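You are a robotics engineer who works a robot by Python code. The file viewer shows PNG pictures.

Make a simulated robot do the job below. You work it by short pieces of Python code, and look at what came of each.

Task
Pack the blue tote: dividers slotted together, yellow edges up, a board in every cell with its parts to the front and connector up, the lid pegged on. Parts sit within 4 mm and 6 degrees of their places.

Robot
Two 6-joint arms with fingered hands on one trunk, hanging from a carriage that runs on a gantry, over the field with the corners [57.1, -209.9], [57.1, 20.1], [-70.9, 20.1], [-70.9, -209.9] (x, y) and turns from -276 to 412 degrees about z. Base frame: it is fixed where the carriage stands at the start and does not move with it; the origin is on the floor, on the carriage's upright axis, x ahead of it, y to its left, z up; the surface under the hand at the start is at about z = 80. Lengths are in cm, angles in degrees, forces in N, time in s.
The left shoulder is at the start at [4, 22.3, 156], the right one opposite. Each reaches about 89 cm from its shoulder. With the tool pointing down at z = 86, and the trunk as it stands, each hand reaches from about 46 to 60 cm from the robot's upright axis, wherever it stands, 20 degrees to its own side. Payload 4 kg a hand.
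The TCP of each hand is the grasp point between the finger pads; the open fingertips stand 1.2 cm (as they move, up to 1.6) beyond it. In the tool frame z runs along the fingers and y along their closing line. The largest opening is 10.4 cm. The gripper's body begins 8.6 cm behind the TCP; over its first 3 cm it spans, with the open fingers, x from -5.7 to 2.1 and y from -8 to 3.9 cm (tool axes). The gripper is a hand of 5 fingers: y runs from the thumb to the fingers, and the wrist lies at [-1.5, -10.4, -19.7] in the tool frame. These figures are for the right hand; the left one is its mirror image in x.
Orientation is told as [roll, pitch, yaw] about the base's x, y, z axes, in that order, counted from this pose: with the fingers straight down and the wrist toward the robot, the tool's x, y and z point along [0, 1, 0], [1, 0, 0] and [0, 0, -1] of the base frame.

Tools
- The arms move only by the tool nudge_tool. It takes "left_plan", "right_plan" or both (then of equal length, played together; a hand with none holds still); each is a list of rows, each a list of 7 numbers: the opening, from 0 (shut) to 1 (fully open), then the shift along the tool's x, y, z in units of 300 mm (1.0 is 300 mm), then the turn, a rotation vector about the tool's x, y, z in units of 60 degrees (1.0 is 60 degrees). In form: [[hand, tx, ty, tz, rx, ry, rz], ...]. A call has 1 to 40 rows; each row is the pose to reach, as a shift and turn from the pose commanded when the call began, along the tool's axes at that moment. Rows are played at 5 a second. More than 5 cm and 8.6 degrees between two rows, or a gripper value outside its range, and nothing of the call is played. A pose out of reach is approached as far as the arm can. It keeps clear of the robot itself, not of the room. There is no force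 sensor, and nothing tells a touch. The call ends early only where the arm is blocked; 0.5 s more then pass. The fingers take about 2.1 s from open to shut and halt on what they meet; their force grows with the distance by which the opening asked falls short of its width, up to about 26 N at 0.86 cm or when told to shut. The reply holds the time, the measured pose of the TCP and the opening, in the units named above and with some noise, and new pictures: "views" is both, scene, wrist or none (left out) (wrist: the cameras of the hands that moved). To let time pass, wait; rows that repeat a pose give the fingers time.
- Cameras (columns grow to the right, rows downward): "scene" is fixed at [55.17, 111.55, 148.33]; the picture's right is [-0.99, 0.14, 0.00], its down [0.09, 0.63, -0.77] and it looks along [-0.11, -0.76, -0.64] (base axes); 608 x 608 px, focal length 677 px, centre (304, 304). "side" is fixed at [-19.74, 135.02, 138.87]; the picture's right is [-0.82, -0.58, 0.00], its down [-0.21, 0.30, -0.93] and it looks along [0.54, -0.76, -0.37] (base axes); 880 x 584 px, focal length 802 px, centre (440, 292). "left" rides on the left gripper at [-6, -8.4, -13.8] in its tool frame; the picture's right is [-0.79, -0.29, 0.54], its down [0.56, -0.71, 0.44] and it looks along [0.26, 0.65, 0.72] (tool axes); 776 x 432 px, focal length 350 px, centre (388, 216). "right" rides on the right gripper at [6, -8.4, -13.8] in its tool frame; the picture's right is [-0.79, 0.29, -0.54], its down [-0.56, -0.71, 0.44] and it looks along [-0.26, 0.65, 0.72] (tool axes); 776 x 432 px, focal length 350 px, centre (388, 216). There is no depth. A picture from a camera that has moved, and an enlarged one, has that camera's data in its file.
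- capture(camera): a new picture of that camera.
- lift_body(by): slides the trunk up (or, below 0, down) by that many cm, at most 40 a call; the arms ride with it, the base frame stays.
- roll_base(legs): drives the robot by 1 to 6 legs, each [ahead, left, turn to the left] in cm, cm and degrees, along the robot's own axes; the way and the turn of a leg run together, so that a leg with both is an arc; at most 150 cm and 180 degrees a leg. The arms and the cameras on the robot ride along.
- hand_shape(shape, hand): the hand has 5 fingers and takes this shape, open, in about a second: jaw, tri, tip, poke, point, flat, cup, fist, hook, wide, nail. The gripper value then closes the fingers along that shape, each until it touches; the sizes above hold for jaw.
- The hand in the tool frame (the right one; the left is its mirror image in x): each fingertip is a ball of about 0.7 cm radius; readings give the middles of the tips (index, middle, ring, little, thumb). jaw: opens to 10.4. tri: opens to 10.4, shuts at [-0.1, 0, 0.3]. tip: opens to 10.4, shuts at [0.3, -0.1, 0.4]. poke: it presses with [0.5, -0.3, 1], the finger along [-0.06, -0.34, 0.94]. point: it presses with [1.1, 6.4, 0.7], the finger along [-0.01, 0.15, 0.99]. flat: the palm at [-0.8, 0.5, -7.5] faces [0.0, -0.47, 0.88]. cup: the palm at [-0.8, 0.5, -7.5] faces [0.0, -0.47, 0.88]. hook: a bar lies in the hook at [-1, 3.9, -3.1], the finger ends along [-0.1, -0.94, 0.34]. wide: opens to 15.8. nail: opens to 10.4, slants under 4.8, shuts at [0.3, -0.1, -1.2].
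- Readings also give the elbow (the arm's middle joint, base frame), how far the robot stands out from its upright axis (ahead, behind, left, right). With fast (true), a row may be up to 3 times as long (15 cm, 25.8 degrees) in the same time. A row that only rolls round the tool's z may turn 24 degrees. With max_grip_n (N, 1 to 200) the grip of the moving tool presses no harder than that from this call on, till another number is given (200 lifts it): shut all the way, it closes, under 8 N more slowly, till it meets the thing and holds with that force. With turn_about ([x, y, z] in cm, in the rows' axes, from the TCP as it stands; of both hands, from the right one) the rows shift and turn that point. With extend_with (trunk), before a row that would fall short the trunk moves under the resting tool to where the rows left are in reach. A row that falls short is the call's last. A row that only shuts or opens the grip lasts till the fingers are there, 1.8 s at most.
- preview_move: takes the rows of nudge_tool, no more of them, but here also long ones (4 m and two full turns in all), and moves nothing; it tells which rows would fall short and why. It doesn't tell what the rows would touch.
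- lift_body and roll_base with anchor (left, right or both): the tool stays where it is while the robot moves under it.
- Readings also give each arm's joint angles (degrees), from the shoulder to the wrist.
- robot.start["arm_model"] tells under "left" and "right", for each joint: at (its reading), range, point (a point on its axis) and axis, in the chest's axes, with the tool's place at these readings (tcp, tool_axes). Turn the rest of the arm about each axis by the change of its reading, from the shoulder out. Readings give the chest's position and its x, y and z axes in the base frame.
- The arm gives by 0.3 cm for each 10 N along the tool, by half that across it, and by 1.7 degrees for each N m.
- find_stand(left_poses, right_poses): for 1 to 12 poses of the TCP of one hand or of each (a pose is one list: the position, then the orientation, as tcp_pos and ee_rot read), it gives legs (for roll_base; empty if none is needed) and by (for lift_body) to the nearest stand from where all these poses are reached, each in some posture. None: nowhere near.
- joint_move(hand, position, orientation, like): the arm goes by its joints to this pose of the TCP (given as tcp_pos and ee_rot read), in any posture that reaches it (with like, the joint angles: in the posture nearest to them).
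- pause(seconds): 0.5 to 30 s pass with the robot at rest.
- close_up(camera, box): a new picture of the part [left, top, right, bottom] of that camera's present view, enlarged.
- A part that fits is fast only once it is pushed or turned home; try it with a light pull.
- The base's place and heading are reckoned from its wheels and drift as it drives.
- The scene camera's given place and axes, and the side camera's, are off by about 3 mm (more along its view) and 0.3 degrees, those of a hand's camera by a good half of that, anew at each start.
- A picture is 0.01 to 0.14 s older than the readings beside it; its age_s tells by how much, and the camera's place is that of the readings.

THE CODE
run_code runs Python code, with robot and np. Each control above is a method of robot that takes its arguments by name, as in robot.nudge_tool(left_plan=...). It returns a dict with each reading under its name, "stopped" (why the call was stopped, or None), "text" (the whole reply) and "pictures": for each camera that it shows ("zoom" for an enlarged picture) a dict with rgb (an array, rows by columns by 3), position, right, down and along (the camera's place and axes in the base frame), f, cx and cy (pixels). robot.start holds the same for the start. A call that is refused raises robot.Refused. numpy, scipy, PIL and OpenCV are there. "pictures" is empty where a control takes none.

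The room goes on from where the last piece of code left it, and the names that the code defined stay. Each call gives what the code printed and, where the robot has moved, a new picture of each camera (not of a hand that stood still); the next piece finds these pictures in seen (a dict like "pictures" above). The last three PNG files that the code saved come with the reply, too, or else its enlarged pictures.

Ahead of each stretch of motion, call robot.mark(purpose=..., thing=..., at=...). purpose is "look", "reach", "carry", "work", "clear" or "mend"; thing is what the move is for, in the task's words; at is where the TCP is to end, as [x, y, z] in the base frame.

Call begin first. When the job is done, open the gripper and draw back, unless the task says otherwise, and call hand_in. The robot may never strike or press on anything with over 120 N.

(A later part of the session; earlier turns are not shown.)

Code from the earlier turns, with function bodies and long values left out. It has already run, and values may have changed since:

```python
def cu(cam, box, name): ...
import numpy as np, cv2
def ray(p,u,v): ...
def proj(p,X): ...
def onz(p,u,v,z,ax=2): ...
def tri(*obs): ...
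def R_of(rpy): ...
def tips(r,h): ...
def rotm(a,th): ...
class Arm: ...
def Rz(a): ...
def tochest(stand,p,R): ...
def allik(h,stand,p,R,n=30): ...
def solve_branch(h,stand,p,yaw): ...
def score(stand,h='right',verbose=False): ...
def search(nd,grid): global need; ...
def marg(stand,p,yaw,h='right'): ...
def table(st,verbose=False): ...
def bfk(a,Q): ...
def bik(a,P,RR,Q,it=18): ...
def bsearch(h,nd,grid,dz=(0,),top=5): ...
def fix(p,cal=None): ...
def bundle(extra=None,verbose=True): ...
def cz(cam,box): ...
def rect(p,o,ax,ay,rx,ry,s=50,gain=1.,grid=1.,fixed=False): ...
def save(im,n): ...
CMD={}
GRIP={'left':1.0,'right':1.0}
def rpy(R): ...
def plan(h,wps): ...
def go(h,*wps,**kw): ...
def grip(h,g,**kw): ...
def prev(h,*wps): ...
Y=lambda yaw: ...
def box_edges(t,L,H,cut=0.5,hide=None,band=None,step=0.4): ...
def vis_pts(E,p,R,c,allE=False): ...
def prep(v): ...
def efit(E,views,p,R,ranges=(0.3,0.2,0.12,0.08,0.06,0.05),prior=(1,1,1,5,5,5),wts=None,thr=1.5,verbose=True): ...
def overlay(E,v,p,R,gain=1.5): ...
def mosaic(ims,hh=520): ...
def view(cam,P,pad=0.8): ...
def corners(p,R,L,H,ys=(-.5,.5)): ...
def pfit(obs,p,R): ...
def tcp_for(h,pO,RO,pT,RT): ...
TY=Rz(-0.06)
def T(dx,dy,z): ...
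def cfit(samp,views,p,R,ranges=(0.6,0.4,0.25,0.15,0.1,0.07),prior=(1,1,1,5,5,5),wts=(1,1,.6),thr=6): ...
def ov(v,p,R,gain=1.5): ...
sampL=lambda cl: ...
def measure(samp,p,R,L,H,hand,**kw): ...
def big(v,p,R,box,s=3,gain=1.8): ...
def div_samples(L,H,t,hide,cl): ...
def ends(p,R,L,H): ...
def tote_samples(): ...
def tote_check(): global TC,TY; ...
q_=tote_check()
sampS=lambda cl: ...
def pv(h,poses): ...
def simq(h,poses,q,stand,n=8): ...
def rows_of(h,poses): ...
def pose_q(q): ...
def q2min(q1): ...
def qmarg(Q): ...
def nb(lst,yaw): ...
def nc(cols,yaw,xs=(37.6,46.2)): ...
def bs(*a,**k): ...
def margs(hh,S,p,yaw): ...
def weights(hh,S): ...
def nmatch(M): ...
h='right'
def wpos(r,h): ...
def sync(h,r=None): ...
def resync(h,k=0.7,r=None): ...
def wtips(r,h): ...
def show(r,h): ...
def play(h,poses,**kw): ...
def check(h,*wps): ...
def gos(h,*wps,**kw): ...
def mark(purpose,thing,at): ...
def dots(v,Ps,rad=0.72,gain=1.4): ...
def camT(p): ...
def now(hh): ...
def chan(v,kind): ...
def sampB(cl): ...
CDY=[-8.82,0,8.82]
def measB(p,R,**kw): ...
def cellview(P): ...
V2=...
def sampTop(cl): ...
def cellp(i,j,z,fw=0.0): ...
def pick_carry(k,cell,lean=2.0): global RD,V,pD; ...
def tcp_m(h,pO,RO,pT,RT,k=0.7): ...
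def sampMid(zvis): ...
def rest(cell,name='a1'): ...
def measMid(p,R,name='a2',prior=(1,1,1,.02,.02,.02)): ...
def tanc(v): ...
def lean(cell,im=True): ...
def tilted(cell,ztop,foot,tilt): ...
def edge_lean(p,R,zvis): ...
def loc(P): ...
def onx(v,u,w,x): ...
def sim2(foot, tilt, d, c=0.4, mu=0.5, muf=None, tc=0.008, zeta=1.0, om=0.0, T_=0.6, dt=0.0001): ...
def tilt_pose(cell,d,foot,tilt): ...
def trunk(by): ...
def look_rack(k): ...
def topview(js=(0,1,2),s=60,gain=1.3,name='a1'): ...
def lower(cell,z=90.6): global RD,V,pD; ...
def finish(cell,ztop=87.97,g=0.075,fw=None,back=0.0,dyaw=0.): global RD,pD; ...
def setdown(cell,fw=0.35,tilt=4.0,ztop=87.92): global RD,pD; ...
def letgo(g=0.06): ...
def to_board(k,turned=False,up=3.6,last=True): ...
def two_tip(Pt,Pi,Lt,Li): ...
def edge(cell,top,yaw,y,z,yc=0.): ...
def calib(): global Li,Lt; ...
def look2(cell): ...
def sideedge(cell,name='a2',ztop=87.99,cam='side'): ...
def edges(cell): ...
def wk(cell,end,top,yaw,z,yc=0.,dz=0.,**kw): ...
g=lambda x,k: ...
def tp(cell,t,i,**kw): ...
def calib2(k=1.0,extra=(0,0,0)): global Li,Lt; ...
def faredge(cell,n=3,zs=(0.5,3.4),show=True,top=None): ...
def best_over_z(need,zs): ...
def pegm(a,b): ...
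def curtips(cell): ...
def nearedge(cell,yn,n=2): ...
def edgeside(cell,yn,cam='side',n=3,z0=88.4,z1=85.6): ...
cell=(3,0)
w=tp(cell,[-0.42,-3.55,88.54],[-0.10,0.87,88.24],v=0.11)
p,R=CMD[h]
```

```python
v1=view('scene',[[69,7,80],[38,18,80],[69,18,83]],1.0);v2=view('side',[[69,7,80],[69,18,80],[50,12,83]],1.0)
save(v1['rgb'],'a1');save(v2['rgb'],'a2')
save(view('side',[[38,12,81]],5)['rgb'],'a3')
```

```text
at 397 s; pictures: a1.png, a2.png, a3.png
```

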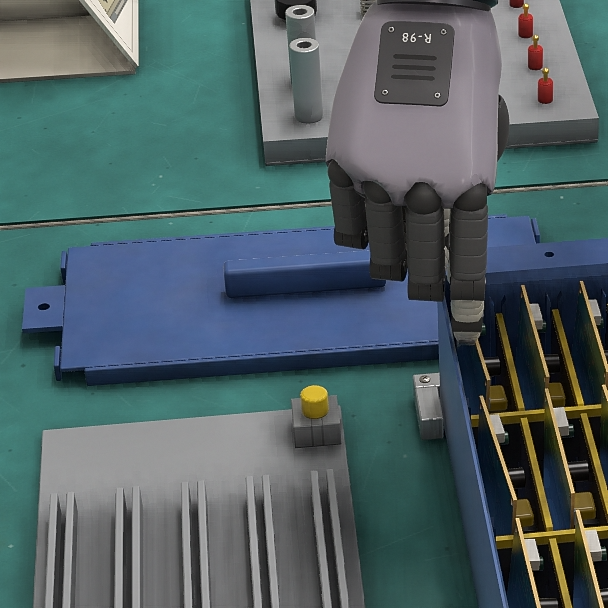

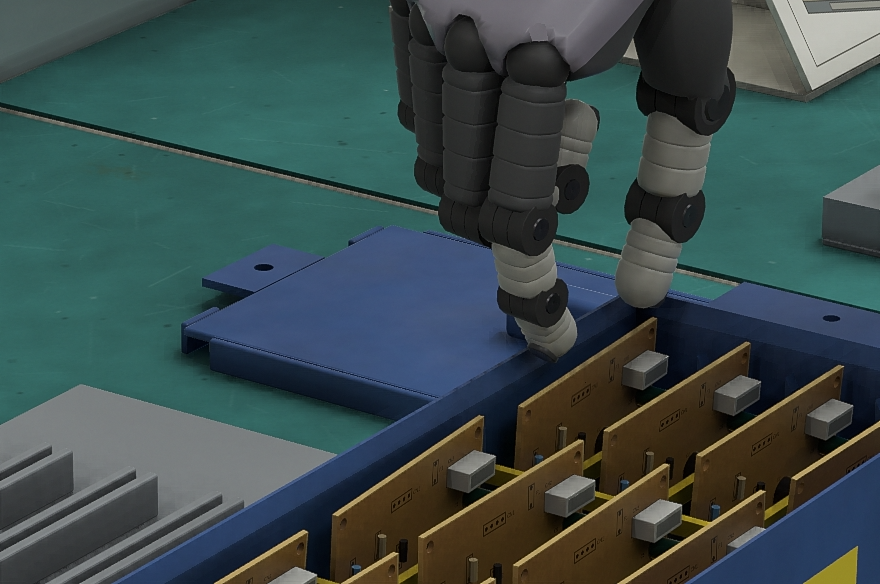

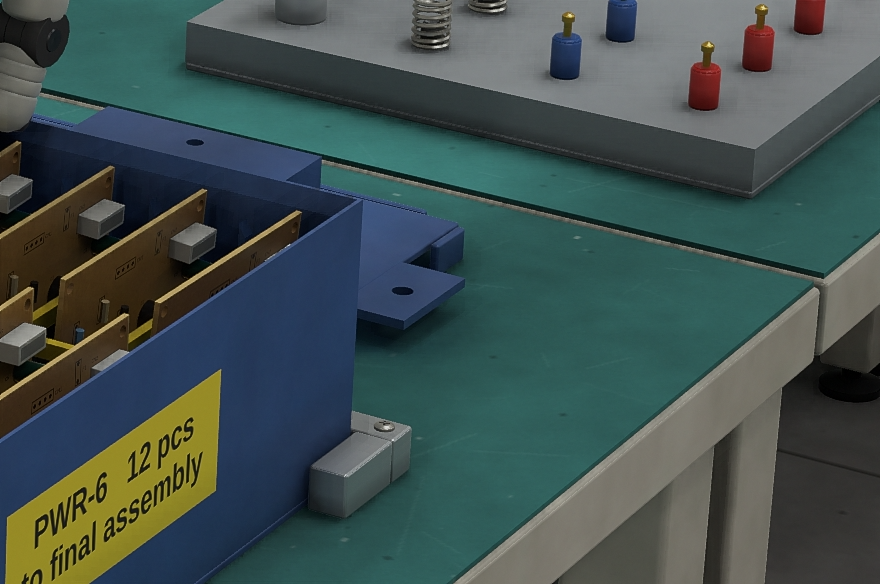

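```python
def avg(cam,P,pad,n=3):
    vs=[view(cam,P,pad) for _ in range(n)];v=dict(vs[0]);v['rgb']=np.mean([x['rgb'].astype(np.float32) for x in vs],0);return v
def br(v,g=1.7): return np.clip(v['rgb']*g,0,255).astype(np.uint8)
s1=avg('scene',[[68,14,81]],5);s2=avg('side',[[66,16,81]],3);s3=avg('scene',[[54,12.6,82]],5)
save(br(s1),'a1');save(br(s2,2.2),'a2');save(br(s3),'a3')
```

```text
at 397 s; pictures: a1.png, a2.png, a3.png
```

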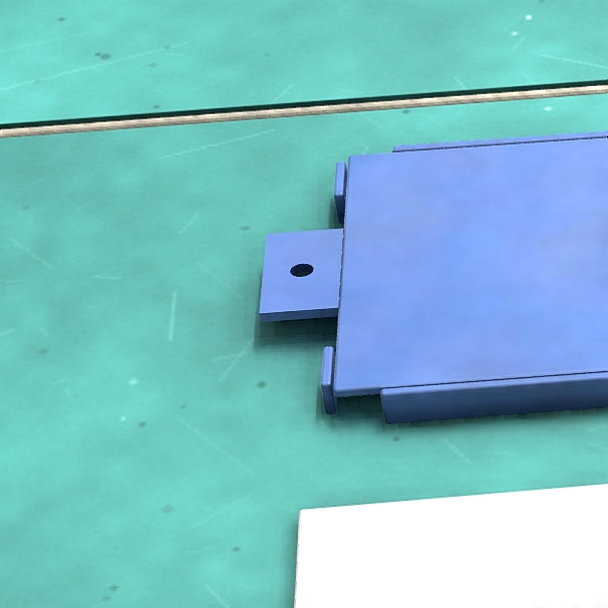

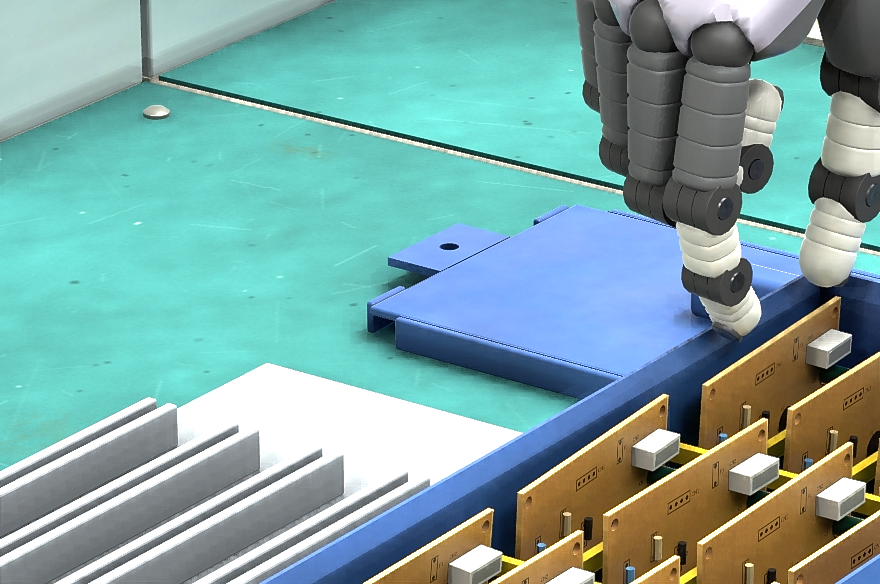

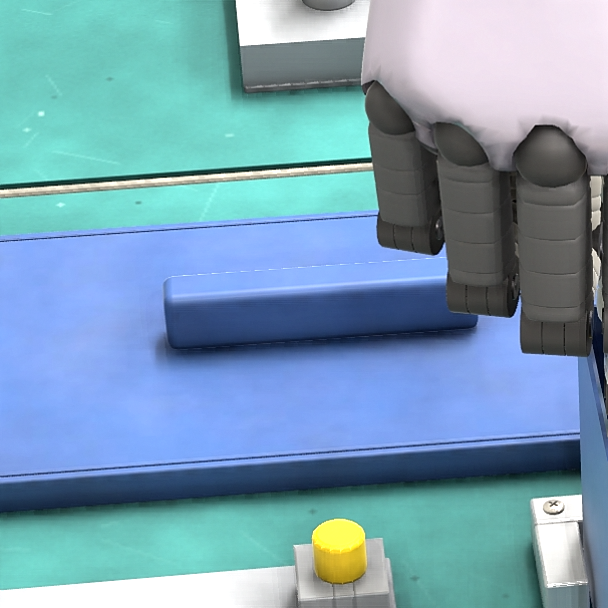

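```python
s4=avg('scene',[[67,17.5,81]],2);s5=avg('scene',[[67,7.5,81]],2)
I1=rect(s1,[0,0,81.1],[1,0,0],[0,1,0],(70.5,62.5),(5,20.5),s=65,gain=1.7,grid=0.5)
I2=rect(s2,[0,0,81.1],[1,0,0],[0,1,0],(70.5,62.5),(5,20.5),s=65,gain=2.2,grid=0.5)
save(np.hstack([I1,I2]),'a1')
f=fix(s3)
for nm,(u,v) in dict(bot_l=(170,349),bot_r=(476,327)).items(): print(nm,onz(f,u,v,81.1))
yb=onz(f,300,340,81.1)[1];print(yb, onz(f,300,290,yb,ax=1), onz(f,165,300,yb,ax=1), onz(f,478,315,yb,ax=1))
for z in (82.8,83.0,83.1,83.2): print(z,onz(f,300,266.5,z),onz(f,300,290,z))
save(br(s4),'a2')
```

```text
bot_l [57.93 13.02 81.1 ]
bot_r [49.07 13.12 81.1 ]
13.080826154257295 [54.07 13.08 82.83] [57.93 13.08 82.84] [48.99 13.08 81.49]
82.8 [54.   11.82 82.8 ] [54.07 13.04 82.8 ]
83.0 [54.   12.13 83.  ] [54.07 13.33 83.  ]
83.1 [54.   12.28 83.1 ] [54.07 13.48 83.1 ]
83.2 [54.01 12.43 83.2 ] [54.08 13.63 83.2 ]
at 397 s; pictures: a1.png, a2.png
```

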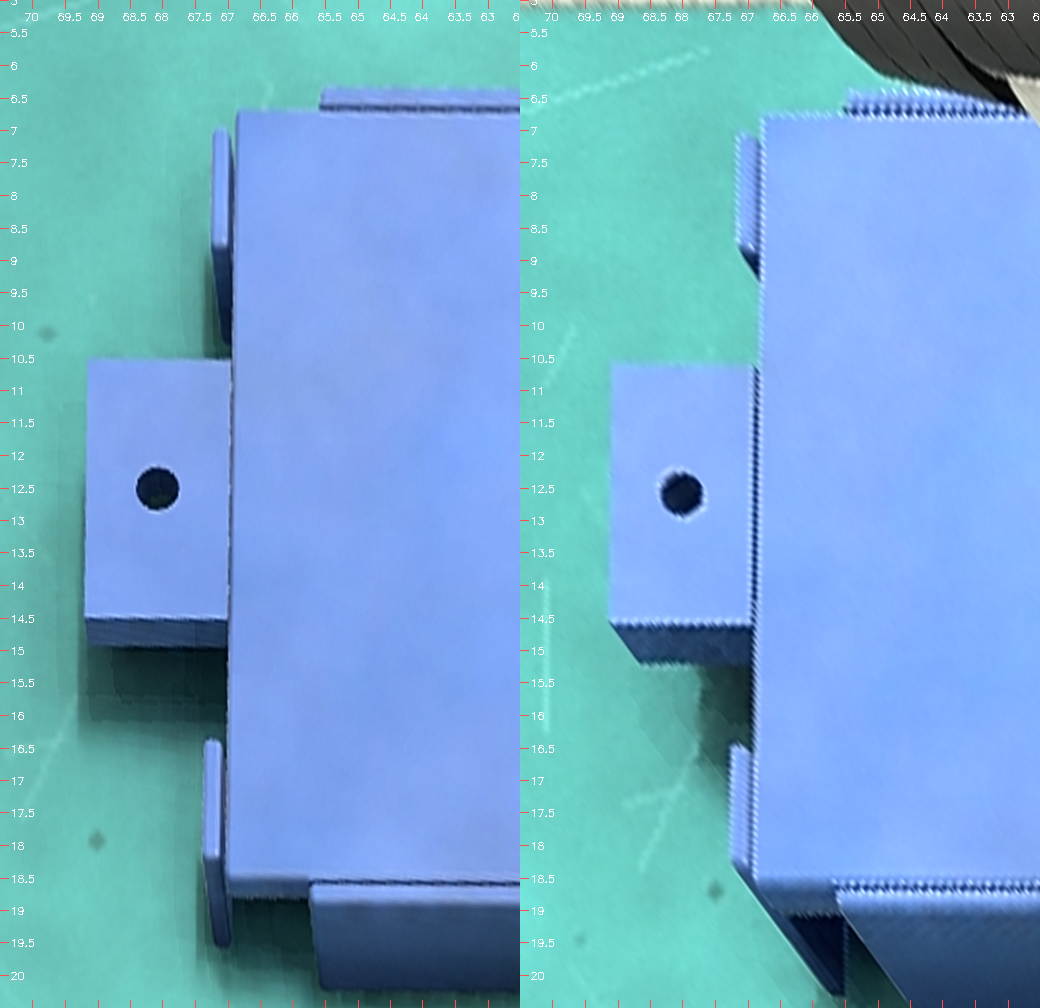

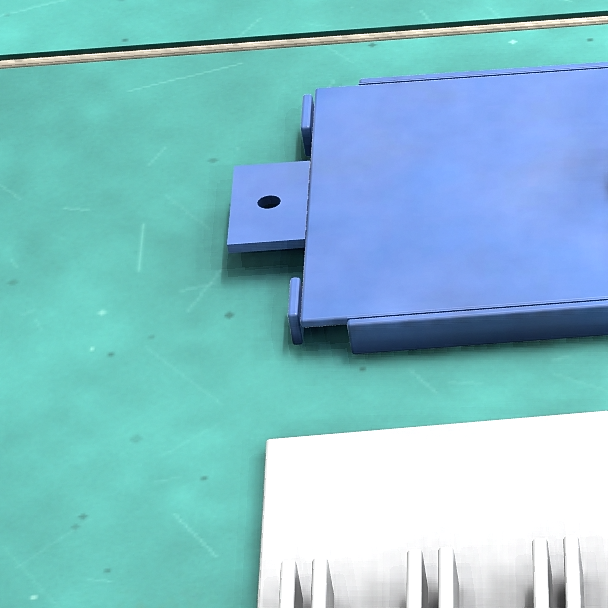

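```python
RL=R_of([0,-5,94]);PL=np.array([53.5,12.6,82.2])-RL@np.array([-0.1,0,0.35]);print(PL)
mark('reach','lid',PL)
gos(h,dict(p=[48.0,24.6,91.2],R=R_of([0,1,80]),v=2.5,r=1.5),dict(p=PL+[-0.3,1.2,6.5],R=RL,v=3.5,r=2),dict(p=PL+[0,0,3.5],v=2.5))
r=robot.hand_shape(shape='tri',hand='right');GRIP[h]=1.0;show(r,h);print(r['right_fingertips'])
for c in [(i,j) for j in range(3) for i in range(4)]: _=lean(c)
save(topview([0,1,2]) if False else br(avg('scene',[cellp(0,0,88),cellp(3,0,88),cellp(0,2,86),cellp(3,2,86)],4),1.3),'a1')
```

```text
[53.4  12.56 82.55]
t 399.1  pos [53.32 12.58 86.06] rot [-0.1, -5.1, 94.1] gap 2.88 chest 146.69 | cmd [53.4  12.56 86.05] [ 0. -5. 94.] q [-21.5, 55.8, 0.0, 61.3, 123.9, -47.0, -98.0]
t 400.0  pos [53.3  12.58 86.05] rot [-0.1, -5.0, 94.0] gap 9.26 chest 146.69 | cmd [53.4  12.56 86.05] [ 0. -5. 94.] q [-21.6, 55.8, 0.0, 61.5, 123.8, -46.8, -97.8]
[[1.11, 5.69, 0.33], [-1.05, 5.19, 0.39], [-2.59, -0.76, -5.46], [-4.16, -1.03, -6.27], [0.03, -5.85, 0.21]]
(0, 0) {'top': -0.74, 'y': -0.06, 'yaw': -0.52, 'lean_edge': 5.68, 'lean_corner': 7.0, 'lean_from_top': 5.29}
(1, 0) {'top': -0.73, 'y': 0.04, 'yaw': 0.1, 'lean_edge': 9.19, 'lean_corner': 9.93, 'lean_from_top': 5.17}
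(2, 0) {'top': -0.64, 'y': 0.02, 'yaw': 0.71, 'lean_edge': 4.32, 'lean_corner': 5.55, 'lean_from_top': 3.73}
(3, 0) {'top': -0.52, 'y': -0.1, 'yaw': 3.1, 'lean_edge': 21.14, 'lean_corner': 9.76, 'lean_from_top': 1.95}
(0, 1) {'top': -0.46, 'y': 0.1, 'yaw': 0.12, 'lean_edge': 0.75, 'lean_corner': 1.44, 'lean_from_top': 1.05}
(1, 1) {'top': -0.45, 'y': 0.02, 'yaw': 1.65, 'lean_edge': 0.55, 'lean_corner': 1.72, 'lean_from_top': 0.92}
(2, 1) {'top': -0.47, 'y': -0.06, 'yaw': 0.04, 'lean_edge': 0.07, 'lean_corner': 1.41, 'lean_from_top': 1.19}
(3, 1) {'top': -0.46, 'y': 0.04, 'yaw': 3.96, 'lean_edge': 1.67, 'lean_corner': 3.86, 'lean_from_top': 1.09}
(0, 2) {'top': -0.54, 'y': -0.12, 'yaw': 0.06, 'lean_edge': -9.31, 'lean_corner': -1.32, 'lean_from_top': 2.23}
(1, 2) {'top': -0.5, 'y': -0.02, 'yaw': 0.07, 'lean_edge': 22.26, 'lean_corner': 12.8, 'lean_from_top': 1.69}
(2, 2) {'top': -0.47, 'y': 0.08, 'yaw': -0.05, 'lean_edge': 4.53, 'lean_corner': 7.12, 'lean_from_top': 1.26}
(3, 2) {'top': -0.69, 'y': 0.12, 'yaw': 0.9, 'lean_edge': -6.32, 'lean_corner': 13.44, 'lean_from_top': 4.59}
at 400 s; pictures: scene, right, side, a1.png
```

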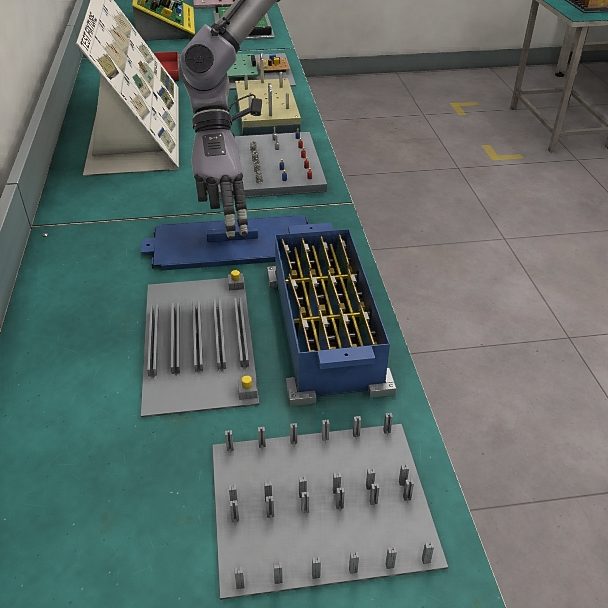

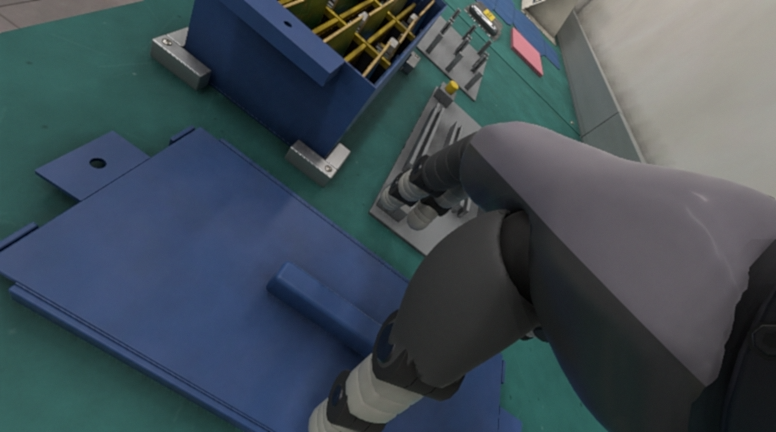

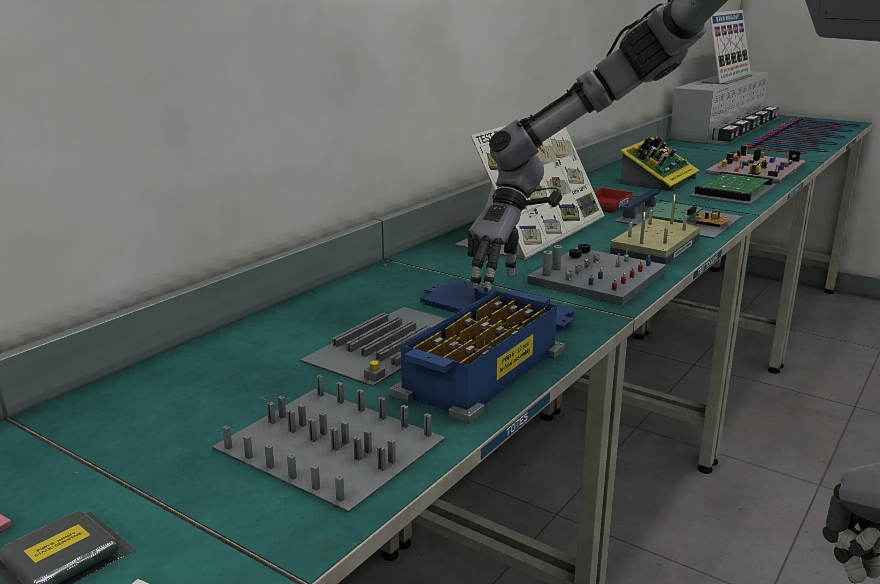

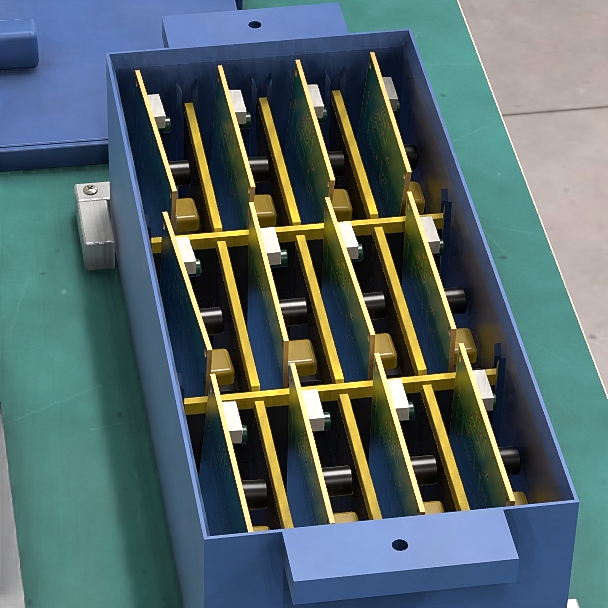

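```python
_=tote_check()
yn={0:31.76,1:31.88,2:31.87,3:31.74}
save(np.hstack([edgeside((i,0),yn[i]) for i in range(4)]),'a1')
save(np.hstack([nearedge((i,0),yn[i],3)[:640,30:395] for i in range(4)]),'a2')
save(np.hstack([edgeside((i,0),yn[i]-7.8) for i in range(4)]),'a3')
```

```text
tote shift [-0.06  0.04  0.18] n 14 rms px 0.37
at 400 s; pictures: a1.png, a2.png, a3.png
```

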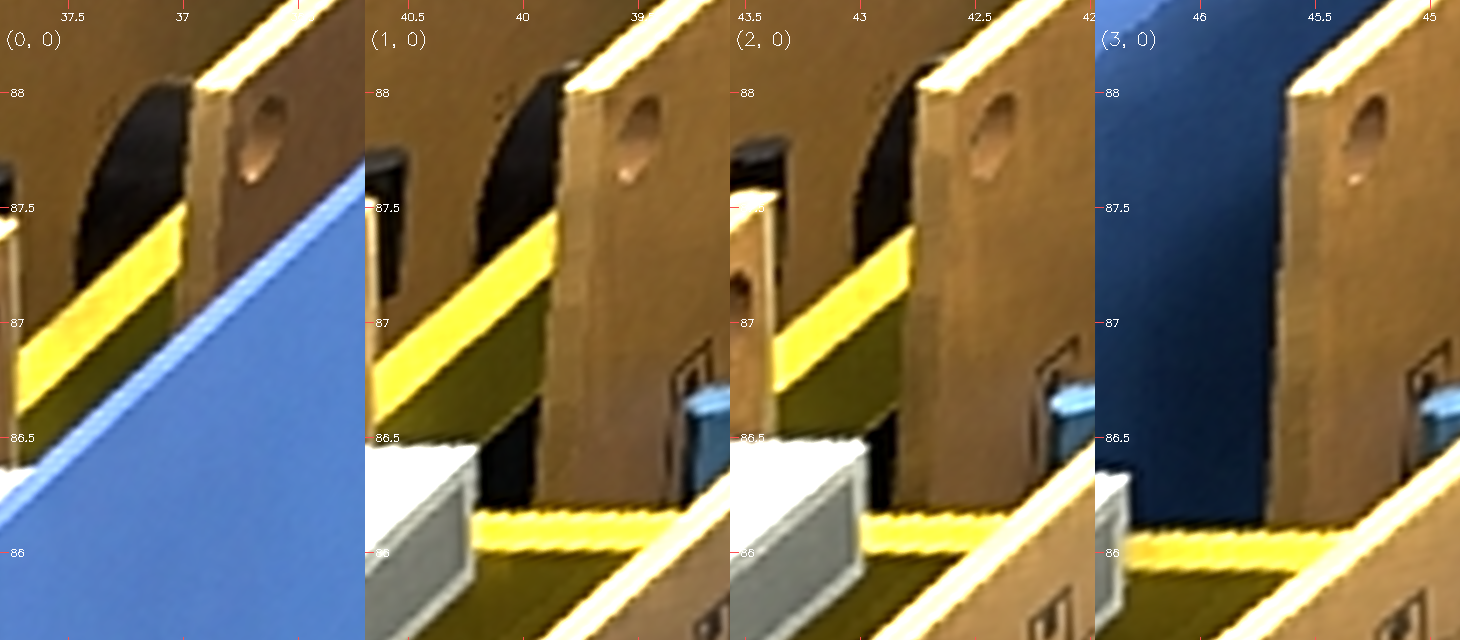

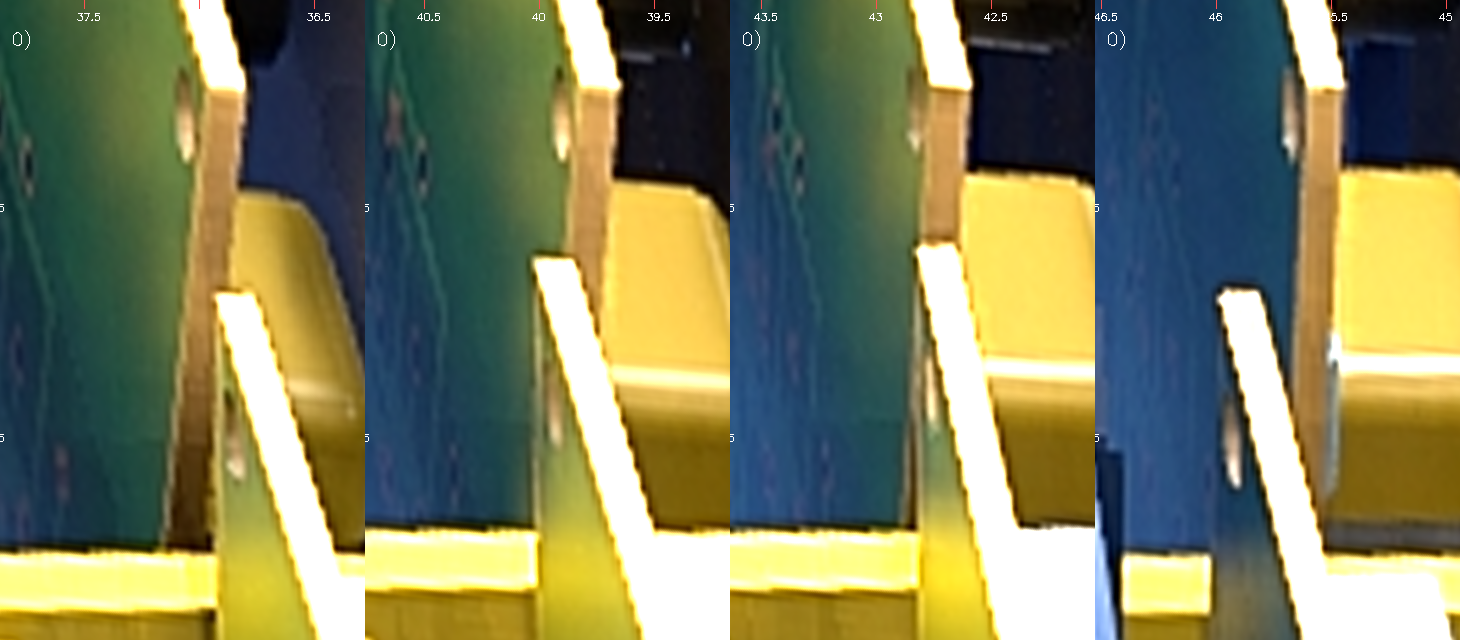

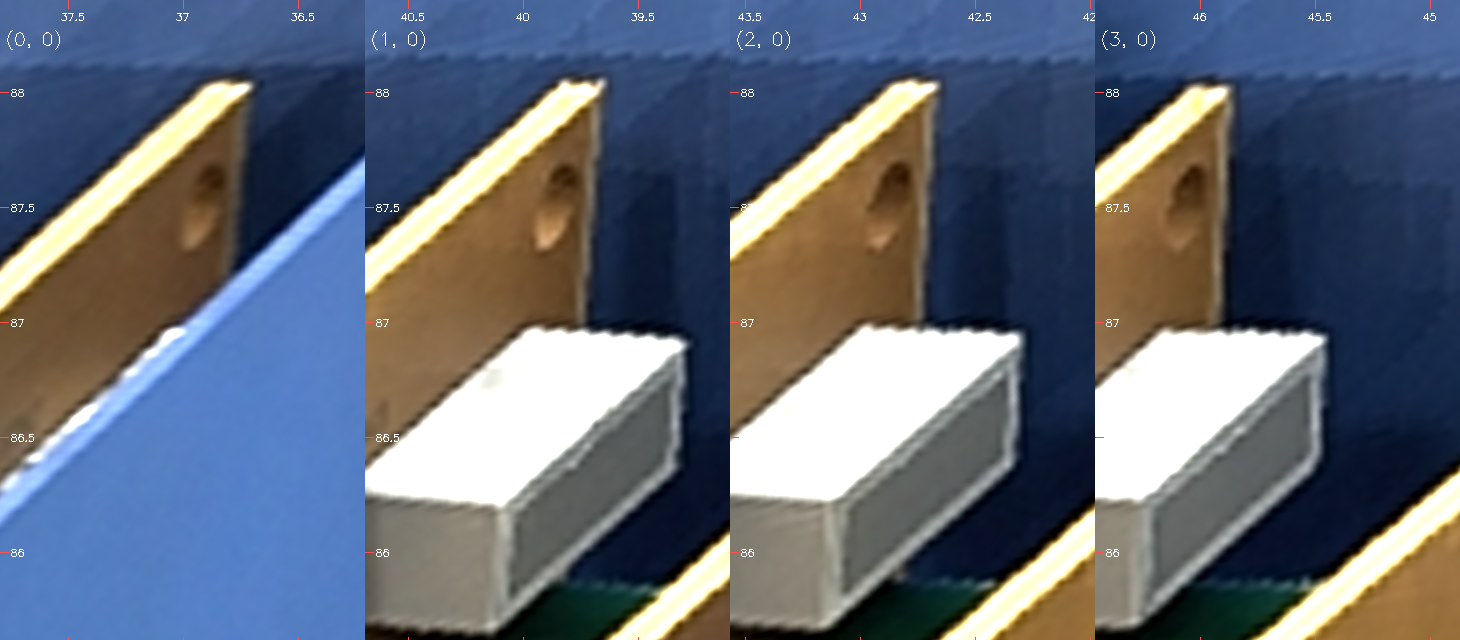

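```python
def prof_x(v,y0,y1,z,x0,x1,chf):
    f=fix(v);xs=np.arange(x0,x1,0.005);ys=np.linspace(y0,y1,25)
    P=np.array([T(x,y,z) for y in ys for x in (xs[0],xs[-1])]).reshape(len(ys),2,3)
    Q=P[:,:1]+(P[:,1:]-P[:,:1])*np.linspace(0,1,len(xs))[None,:,None]
    uv=(proj(f,Q.reshape(-1,3)).reshape(len(ys),len(xs),2)-0.5).astype(np.float32)
    im=cv2.remap(v['rgb'].astype(np.float32),uv[...,0],uv[...,1],cv2.INTER_CUBIC);return xs,im.mean(0)
import matplotlib
```

```text
Traceback (most recent call last):
  File "code181", line 7, in <module>
    import matplotlib
ModuleNotFoundError: No module named 'matplotlib'
at 400 s; pictures: none, as the robot has not moved
```

```python
vA=avg('scene',[T(-6,-4,87),T(6,4,87),T(-6,4,87)],0.3,4)
O=T(0,0,0);ax=TY[:,0];ay=TY[:,1]
I1=rect(vA,O+[0,0,86.33],ax,ay,(6.3,-6.3),(-5,5),s=110,gain=1.4,grid=0.5)
I2=rect(vA,O+[0,0,88.02],ax,ay,(6.3,-6.3),(-5,5),s=110,gain=1.4,grid=0.5)
save(I1,'a1');save(I2,'a2')
```

```text
at 400 s; pictures: a1.png, a2.png
```

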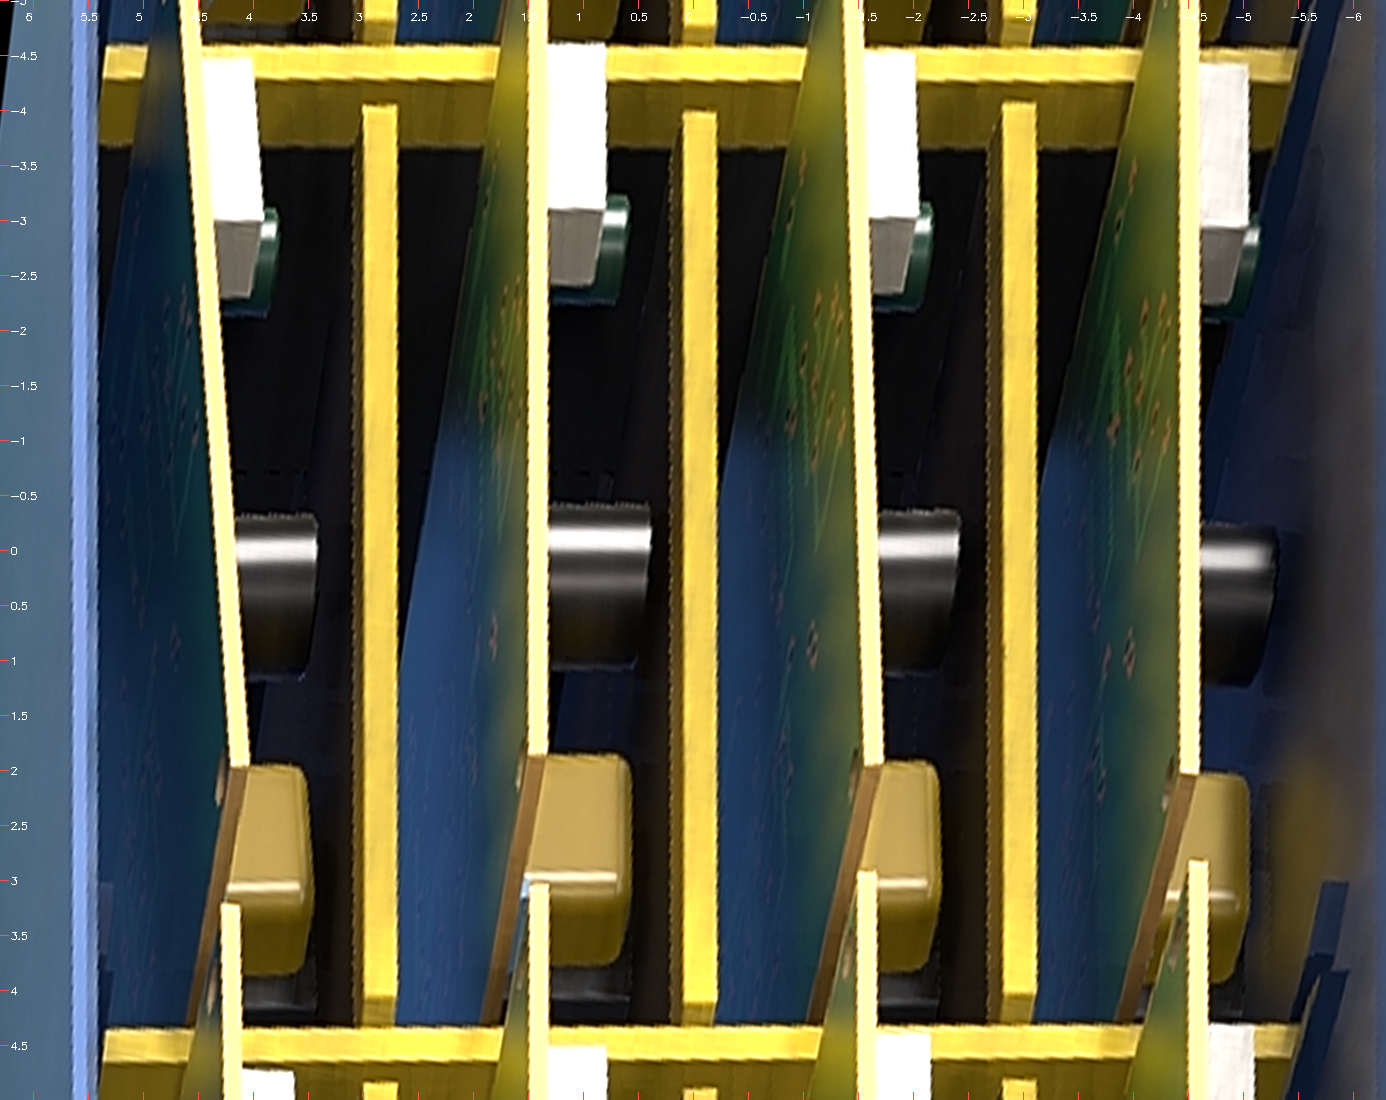

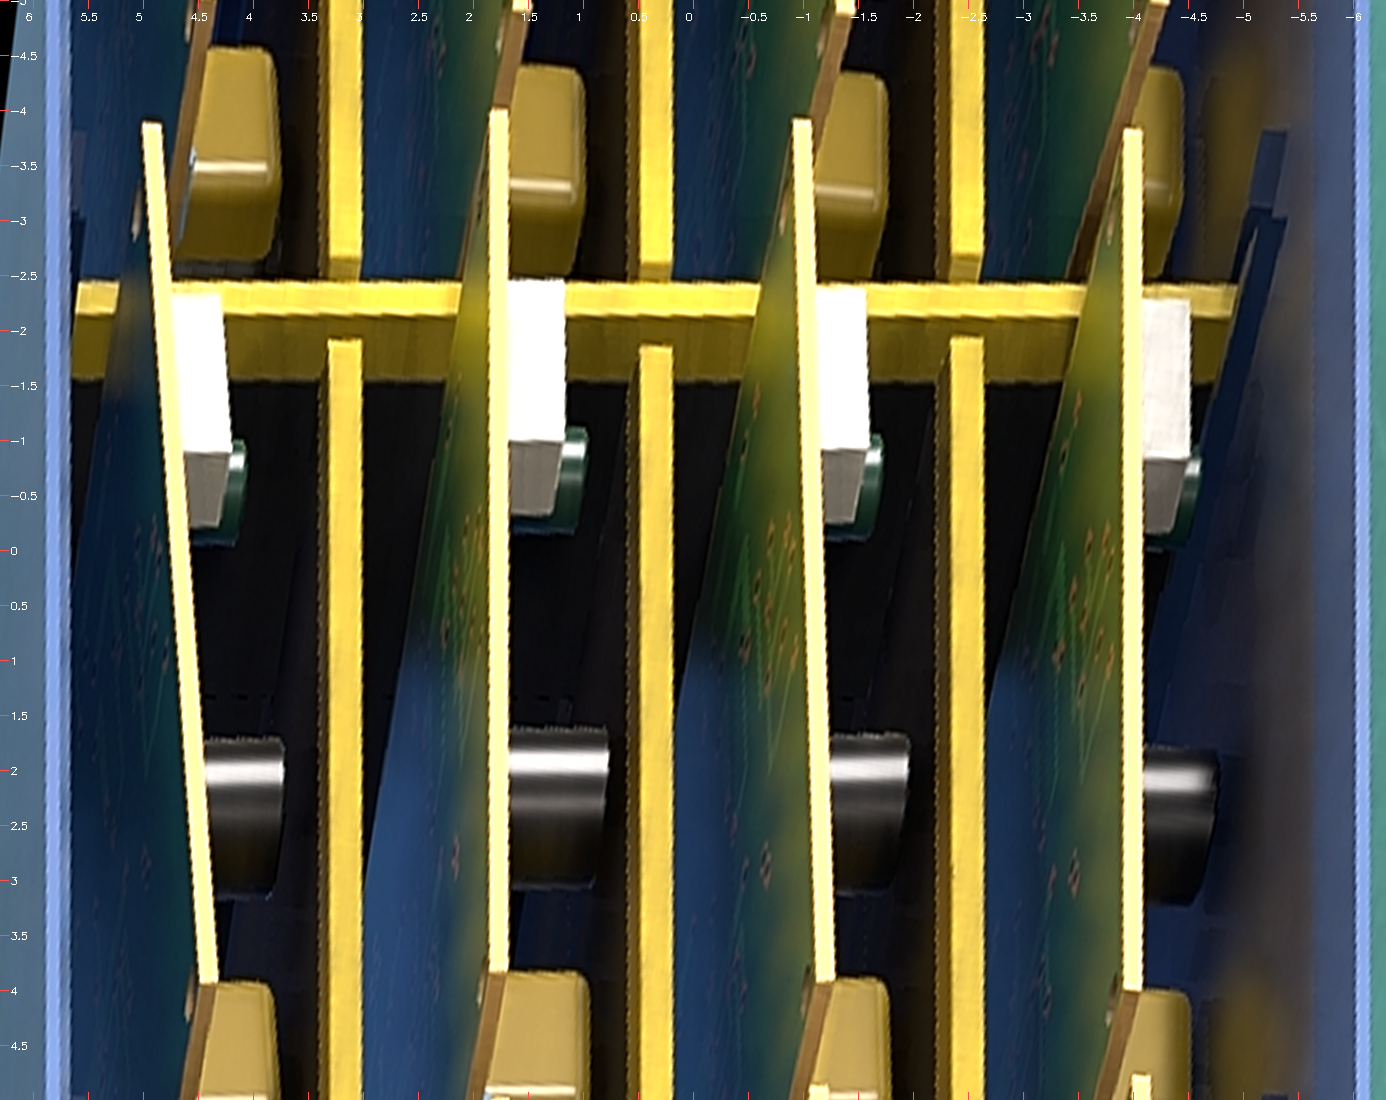

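```python
def edges_of(xs,p,lo,hi):
    m=(xs>lo)&(xs<hi);x=xs[m];q=p[m];g=np.gradient(cv2.GaussianBlur(q.reshape(1,-1).astype(np.float32),(0,0),2).ravel())
    def sub(i,s):
        w=np.maximum(s*g[max(i-8,0):i+9]-0.4*s*g[i],0);return (x[max(i-8,0):i+9]*w).sum()/w.sum()
    return sub(g.argmax(),1),sub(g.argmin(),-1)
VV={}
for j in range(3):
    y=CDY[j];v=avg('scene',[T(-6.2,y-4,87),T(6.2,y+4,87),T(-6.2,y+4,87)],0.3,4);VV[j]=v
    ya,yb=(y-3,y+1.5) if j<2 else (y-3.3,y+0.5)
    xs,im=prof_x(v,ya,yb,88.52,-6.4,6.4,None);b=im[:,2]
    e1=edges_of(xs,b,5.55,6.05);e2=edges_of(xs,b,-6.2,-5.6)
    xs,im=prof_x(v,ya,yb,86.33,-6.4,6.4,None);rr=im[:,0]
    d=[edges_of(xs,rr,c-0.3,c+0.3) for c in(-2.93,-0.03,2.87)]
    xs,im=prof_x(v,y-2,y+2,88.02,-6.4,6.4,None);tn=np.minimum(im[:,0],im[:,2]*2.6)
    t=[np.mean(edges_of(xs,tn,c+0.25-0.45,c+0.25+0.35)) for c in(-4.35,-1.45,1.45,4.35)]
    print(j,'rim',np.round(e1,3),np.round(e2,3),'div',np.round([np.mean(x) for x in d],3),np.round([x[1]-x[0] for x in d],2),'tops',np.round(np.array(t)-np.array([-4.35,-1.45,1.45,4.35])-0.8,3))
v=avg('scene',[T(-5,-13,86.5),T(5,-13,86.5)],0.5,4)
save(rect(v,T(0,-13.0,0),TY[:,0],[0,0,1],(6.2,-6.2),(89,84.5),s=110,gain=3.0,grid=0.5),'a1')
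```

```text
0 rim [5.74 5.96] [-5.97 -5.84] div [-2.96 -0.06  2.85] [0.3 0.3 0.3] tops [-0.73 -0.73 -0.65 -0.55]
1 rim [5.74 5.96] [-5.97 -5.85] div [-2.97 -0.06  2.84] [0.3 0.3 0.3] tops [-0.44 -0.45 -0.48 -0.47]
2 rim [5.74 5.95] [-5.98 -5.86] div [-2.97 -0.07  2.84] [0.3 0.3 0.3] tops [-0.52 -0.49 -0.48 -0.72]
at 400 s; pictures: a1.png
```

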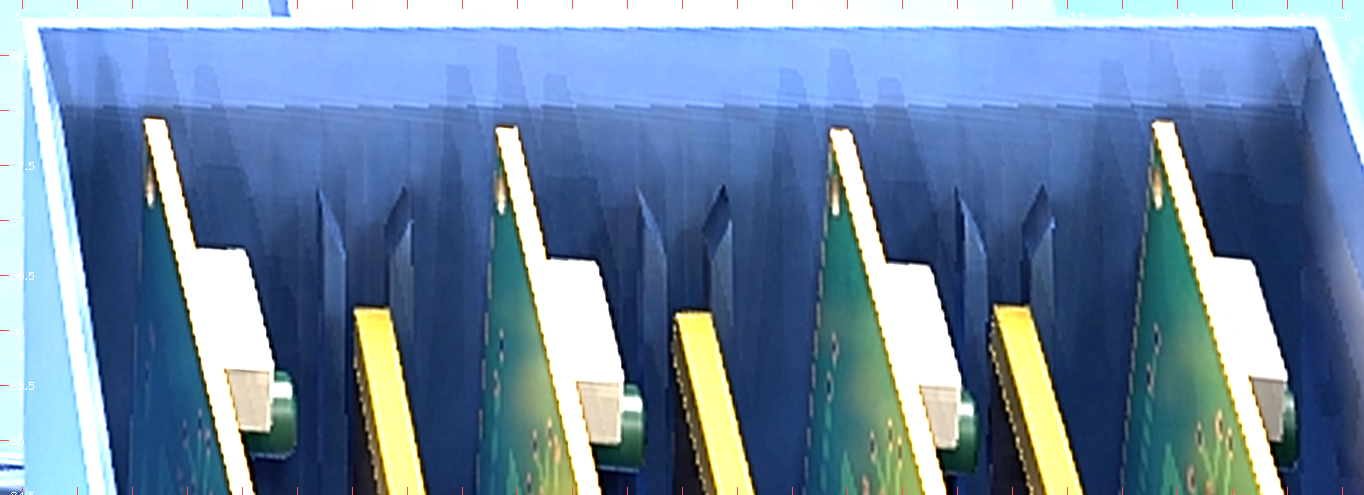

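```python
found=[]
def scan(n,o,d=0):
    if isinstance(o,dict):
        if 'rgb' in o and 'position' in o: found.append((n,o))
        elif d<2:
            for k,x in list(o.items()): scan(n+'.'+str(k),x,d+1)
    elif isinstance(o,(list,tuple)) and d<2 and len(o)<30:
        for k,x in enumerate(o): scan(n+'.'+str(k),x,d+1)
for n,o in list(globals().items()):
    if not n.startswith('__') and n not in('found','OBS'): scan(n,o)
seenid=set();L=[]
for n,o in found:
    if id(o) in seenid: continue
    seenid.add(id(o))
    try:
        uv=proj(o,np.array(T(0,0,86)));H,W=o['rgb'].shape[:2]
        if 0<uv[0]<W and 0<uv[1]<H: L.append((n,o))
    except Exception as e: pass
print([(n,o.get('cam'),round(o['f'])) for n,o in L])
th=[]
for n,o in L[:48]:
    im=cv2.resize(np.clip(o['rgb'],0,255).astype(np.uint8),(180,160));cv2.putText(im,n[:16],(2,14),0,0.5,(255,255,0),1);th.append(im)
while len(th)%8: th.append(np.zeros_like(th[0]))
save(np.vstack([np.hstack(th[i:i+8]) for i in range(0,len(th),8)]),'a1')
```

```text
[('seen.scene', None, 677), ('seen.right', None, 350), ('seen.left', None, 350), ('seen.side', None, 802), ('z3', 'scene', 2057), ('z6', 'side', 2928), ('z7', 'left', 719), ('z9', 'left', 504), ('y3', 'scene', 4033), ('c2', 'side', 4803), ('c3', 'side', 4803), ('S0', 'scene', 677), ('D0', 'side', 802), ('V.0', 'scene', 4073), ('V.1', 'side', 4781), ('q_.0', 'scene', 4033), ('q_.2', 'side', 4803), ('q_.3', 'side', 4803), ('v1', 'scene', 2099), ('v2', 'side', 4803), ('V1.0', 'scene', 4033), ('V1.1', 'side', 4803), ('V2.0', 'scene', 4033), ('V2.1', 'side', 4803), ('vs.0', 'scene', 4073), ('vs.1', 'side', 4803), ('_.0', 'scene', 4033), ('_.2', 'side', 4803), ('_.3', 'side', 4803), ('FV.(3, 2)', 'scene', 4073), ('FV.(2, 2)', 'scene', 4033), ('FV.(1, 2)', 'scene', 4073),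 ('FV.(0, 2)', 'scene', 4073), ('s2', 'side', 4781), ('vA', 'scene', 4033), ('VV.0', 'scene', 4073), ('VV.1', 'scene', 4033), ('VV.2', 'scene', 4073)]
at 400 s; pictures: a1.png
```

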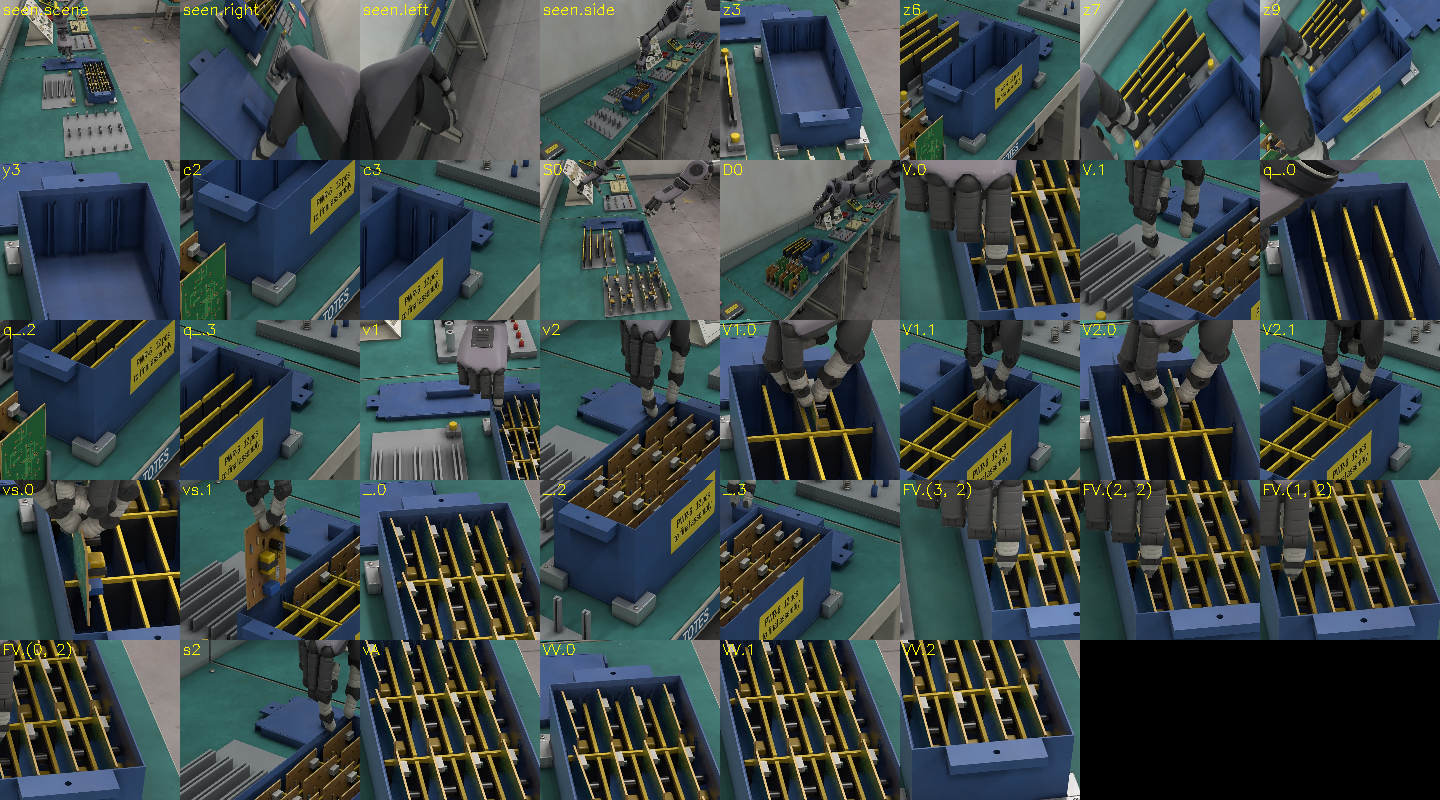

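```python
for nm,v,(ya,yb) in (('dividers only',q_[0],(-9,-6)),('dividers only',q_[0],(-3,1)),('first board',V2[0],(-3,0)),('now',VV[1],(-3,1.5))):
    xs,im=prof_x(v,ya,yb,88.52,-6.4,6.4,None);b=im[:,2]
    e1=edges_of(xs,b,5.55,6.15);e2=edges_of(xs,b,-6.2,-5.6)
    xs,im=prof_x(v,ya,yb,86.33,-6.4,6.4,None);rr=im[:,0]
    d=[np.mean(edges_of(xs,rr,c-0.35,c+0.35)) for c in(-2.9,0,2.9)]
    print(nm,np.round(e1,3),np.round(e2,3),np.round(np.array(d)-[-2.9,0,2.9],3))
```

```text
dividers only [5.76 5.98] [-5.94 -5.82] [ 0.01 -0.03  0.  ]
dividers only [5.79 6.  ] [-5.92 -5.8 ] [ 0.03 -0.    0.04]
first board [5.78 6.  ] [-5.93 -5.8 ] [0.02 0.06 0.04]
now [5.74 5.96] [-5.97 -5.85] [-0.07 -0.06 -0.06]
at 400 s; pictures: none, as the robot has not moved
```

```python
CDX=[-4.35,-1.45,1.45,4.35]
TOP={(0,2):-0.52,(1,2):-0.49,(2,2):-0.48,(3,2):-0.72,(0,1):-0.44,(1,1):-0.45,(2,1):-0.48,(1,0):-0.73,(2,0):-0.65}
Lt=np.array([0.03,-3.25,0.28]);Li=np.array([0.80,3.10,0.40]);RHO=0.63;BX=np.array([0.,0,0])
def strad(cell,mid,yaw,gap,dz=0,**kw):
    s=np.tan(np.radians(yaw))*3.1
    return tp(cell,BX+[mid+s-RHO-gap,-3.15,88.2+dz],BX+[mid-s+RHO+gap,3.05,88.12+dz],**kw)
for c in TOP:
    w=strad(c,-0.45,0,0.35);w2=strad(c,-0.35,3.5,0)
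    print(c,w['p'].round(2),np.round(rpy(w['R']),1),np.round(rpy(w2['R']),1),margs('right',np.array([[-10.6,19.75,60.8,146.69]]),w['p'],rpy(w['R'])[2]).round(0))
cell=(0,2);w=strad(cell,-0.47,0,0.35,1.0,v=1.2,g=0.475)
ws=[dict(p=[52,17,92.0],R=R_of([0,-2,86]),g=0.7,v=3.5,r=3),dict(p=w['p']+[1.5,-3,2.0],R=w['R'],g=0.475,v=4.2,r=2),w]
check(h,*ws)
```

```text
(0, 2) [37.5  45.42 88.5 ] [ 0.  -0.4 65.5] [ 0.  -0.3 75. ] [17.]
(1, 2) [40.4  45.43 88.5 ] [ 0.  -0.4 65.5] [ 0.  -0.3 75. ] [21.]
(2, 2) [43.3  45.43 88.5 ] [ 0.  -0.4 65.5] [ 0.  -0.3 75. ] [24.]
(3, 2) [46.2  45.44 88.5 ] [ 0.  -0.4 65.5] [ 0.  -0.3 75. ] [27.]
(0, 1) [37.52 36.6  88.5 ] [ 0.  -0.4 65.5] [ 0.  -0.3 75. ] [26.]
(1, 1) [40.42 36.61 88.5 ] [ 0.  -0.4 65.5] [ 0.  -0.3 75. ] [29.]
(2, 1) [43.32 36.61 88.5 ] [ 0.  -0.4 65.5] [ 0.  -0.3 75. ] [29.]
(1, 0) [40.44 27.79 88.5 ] [ 0.  -0.4 65.5] [ 0.  -0.3 75. ] [19.]
(2, 0) [43.34 27.79 88.5 ] [ 0.  -0.4 65.5] [ 0.  -0.3 75. ] [18.]
at 400 s; pictures: scene, side
```

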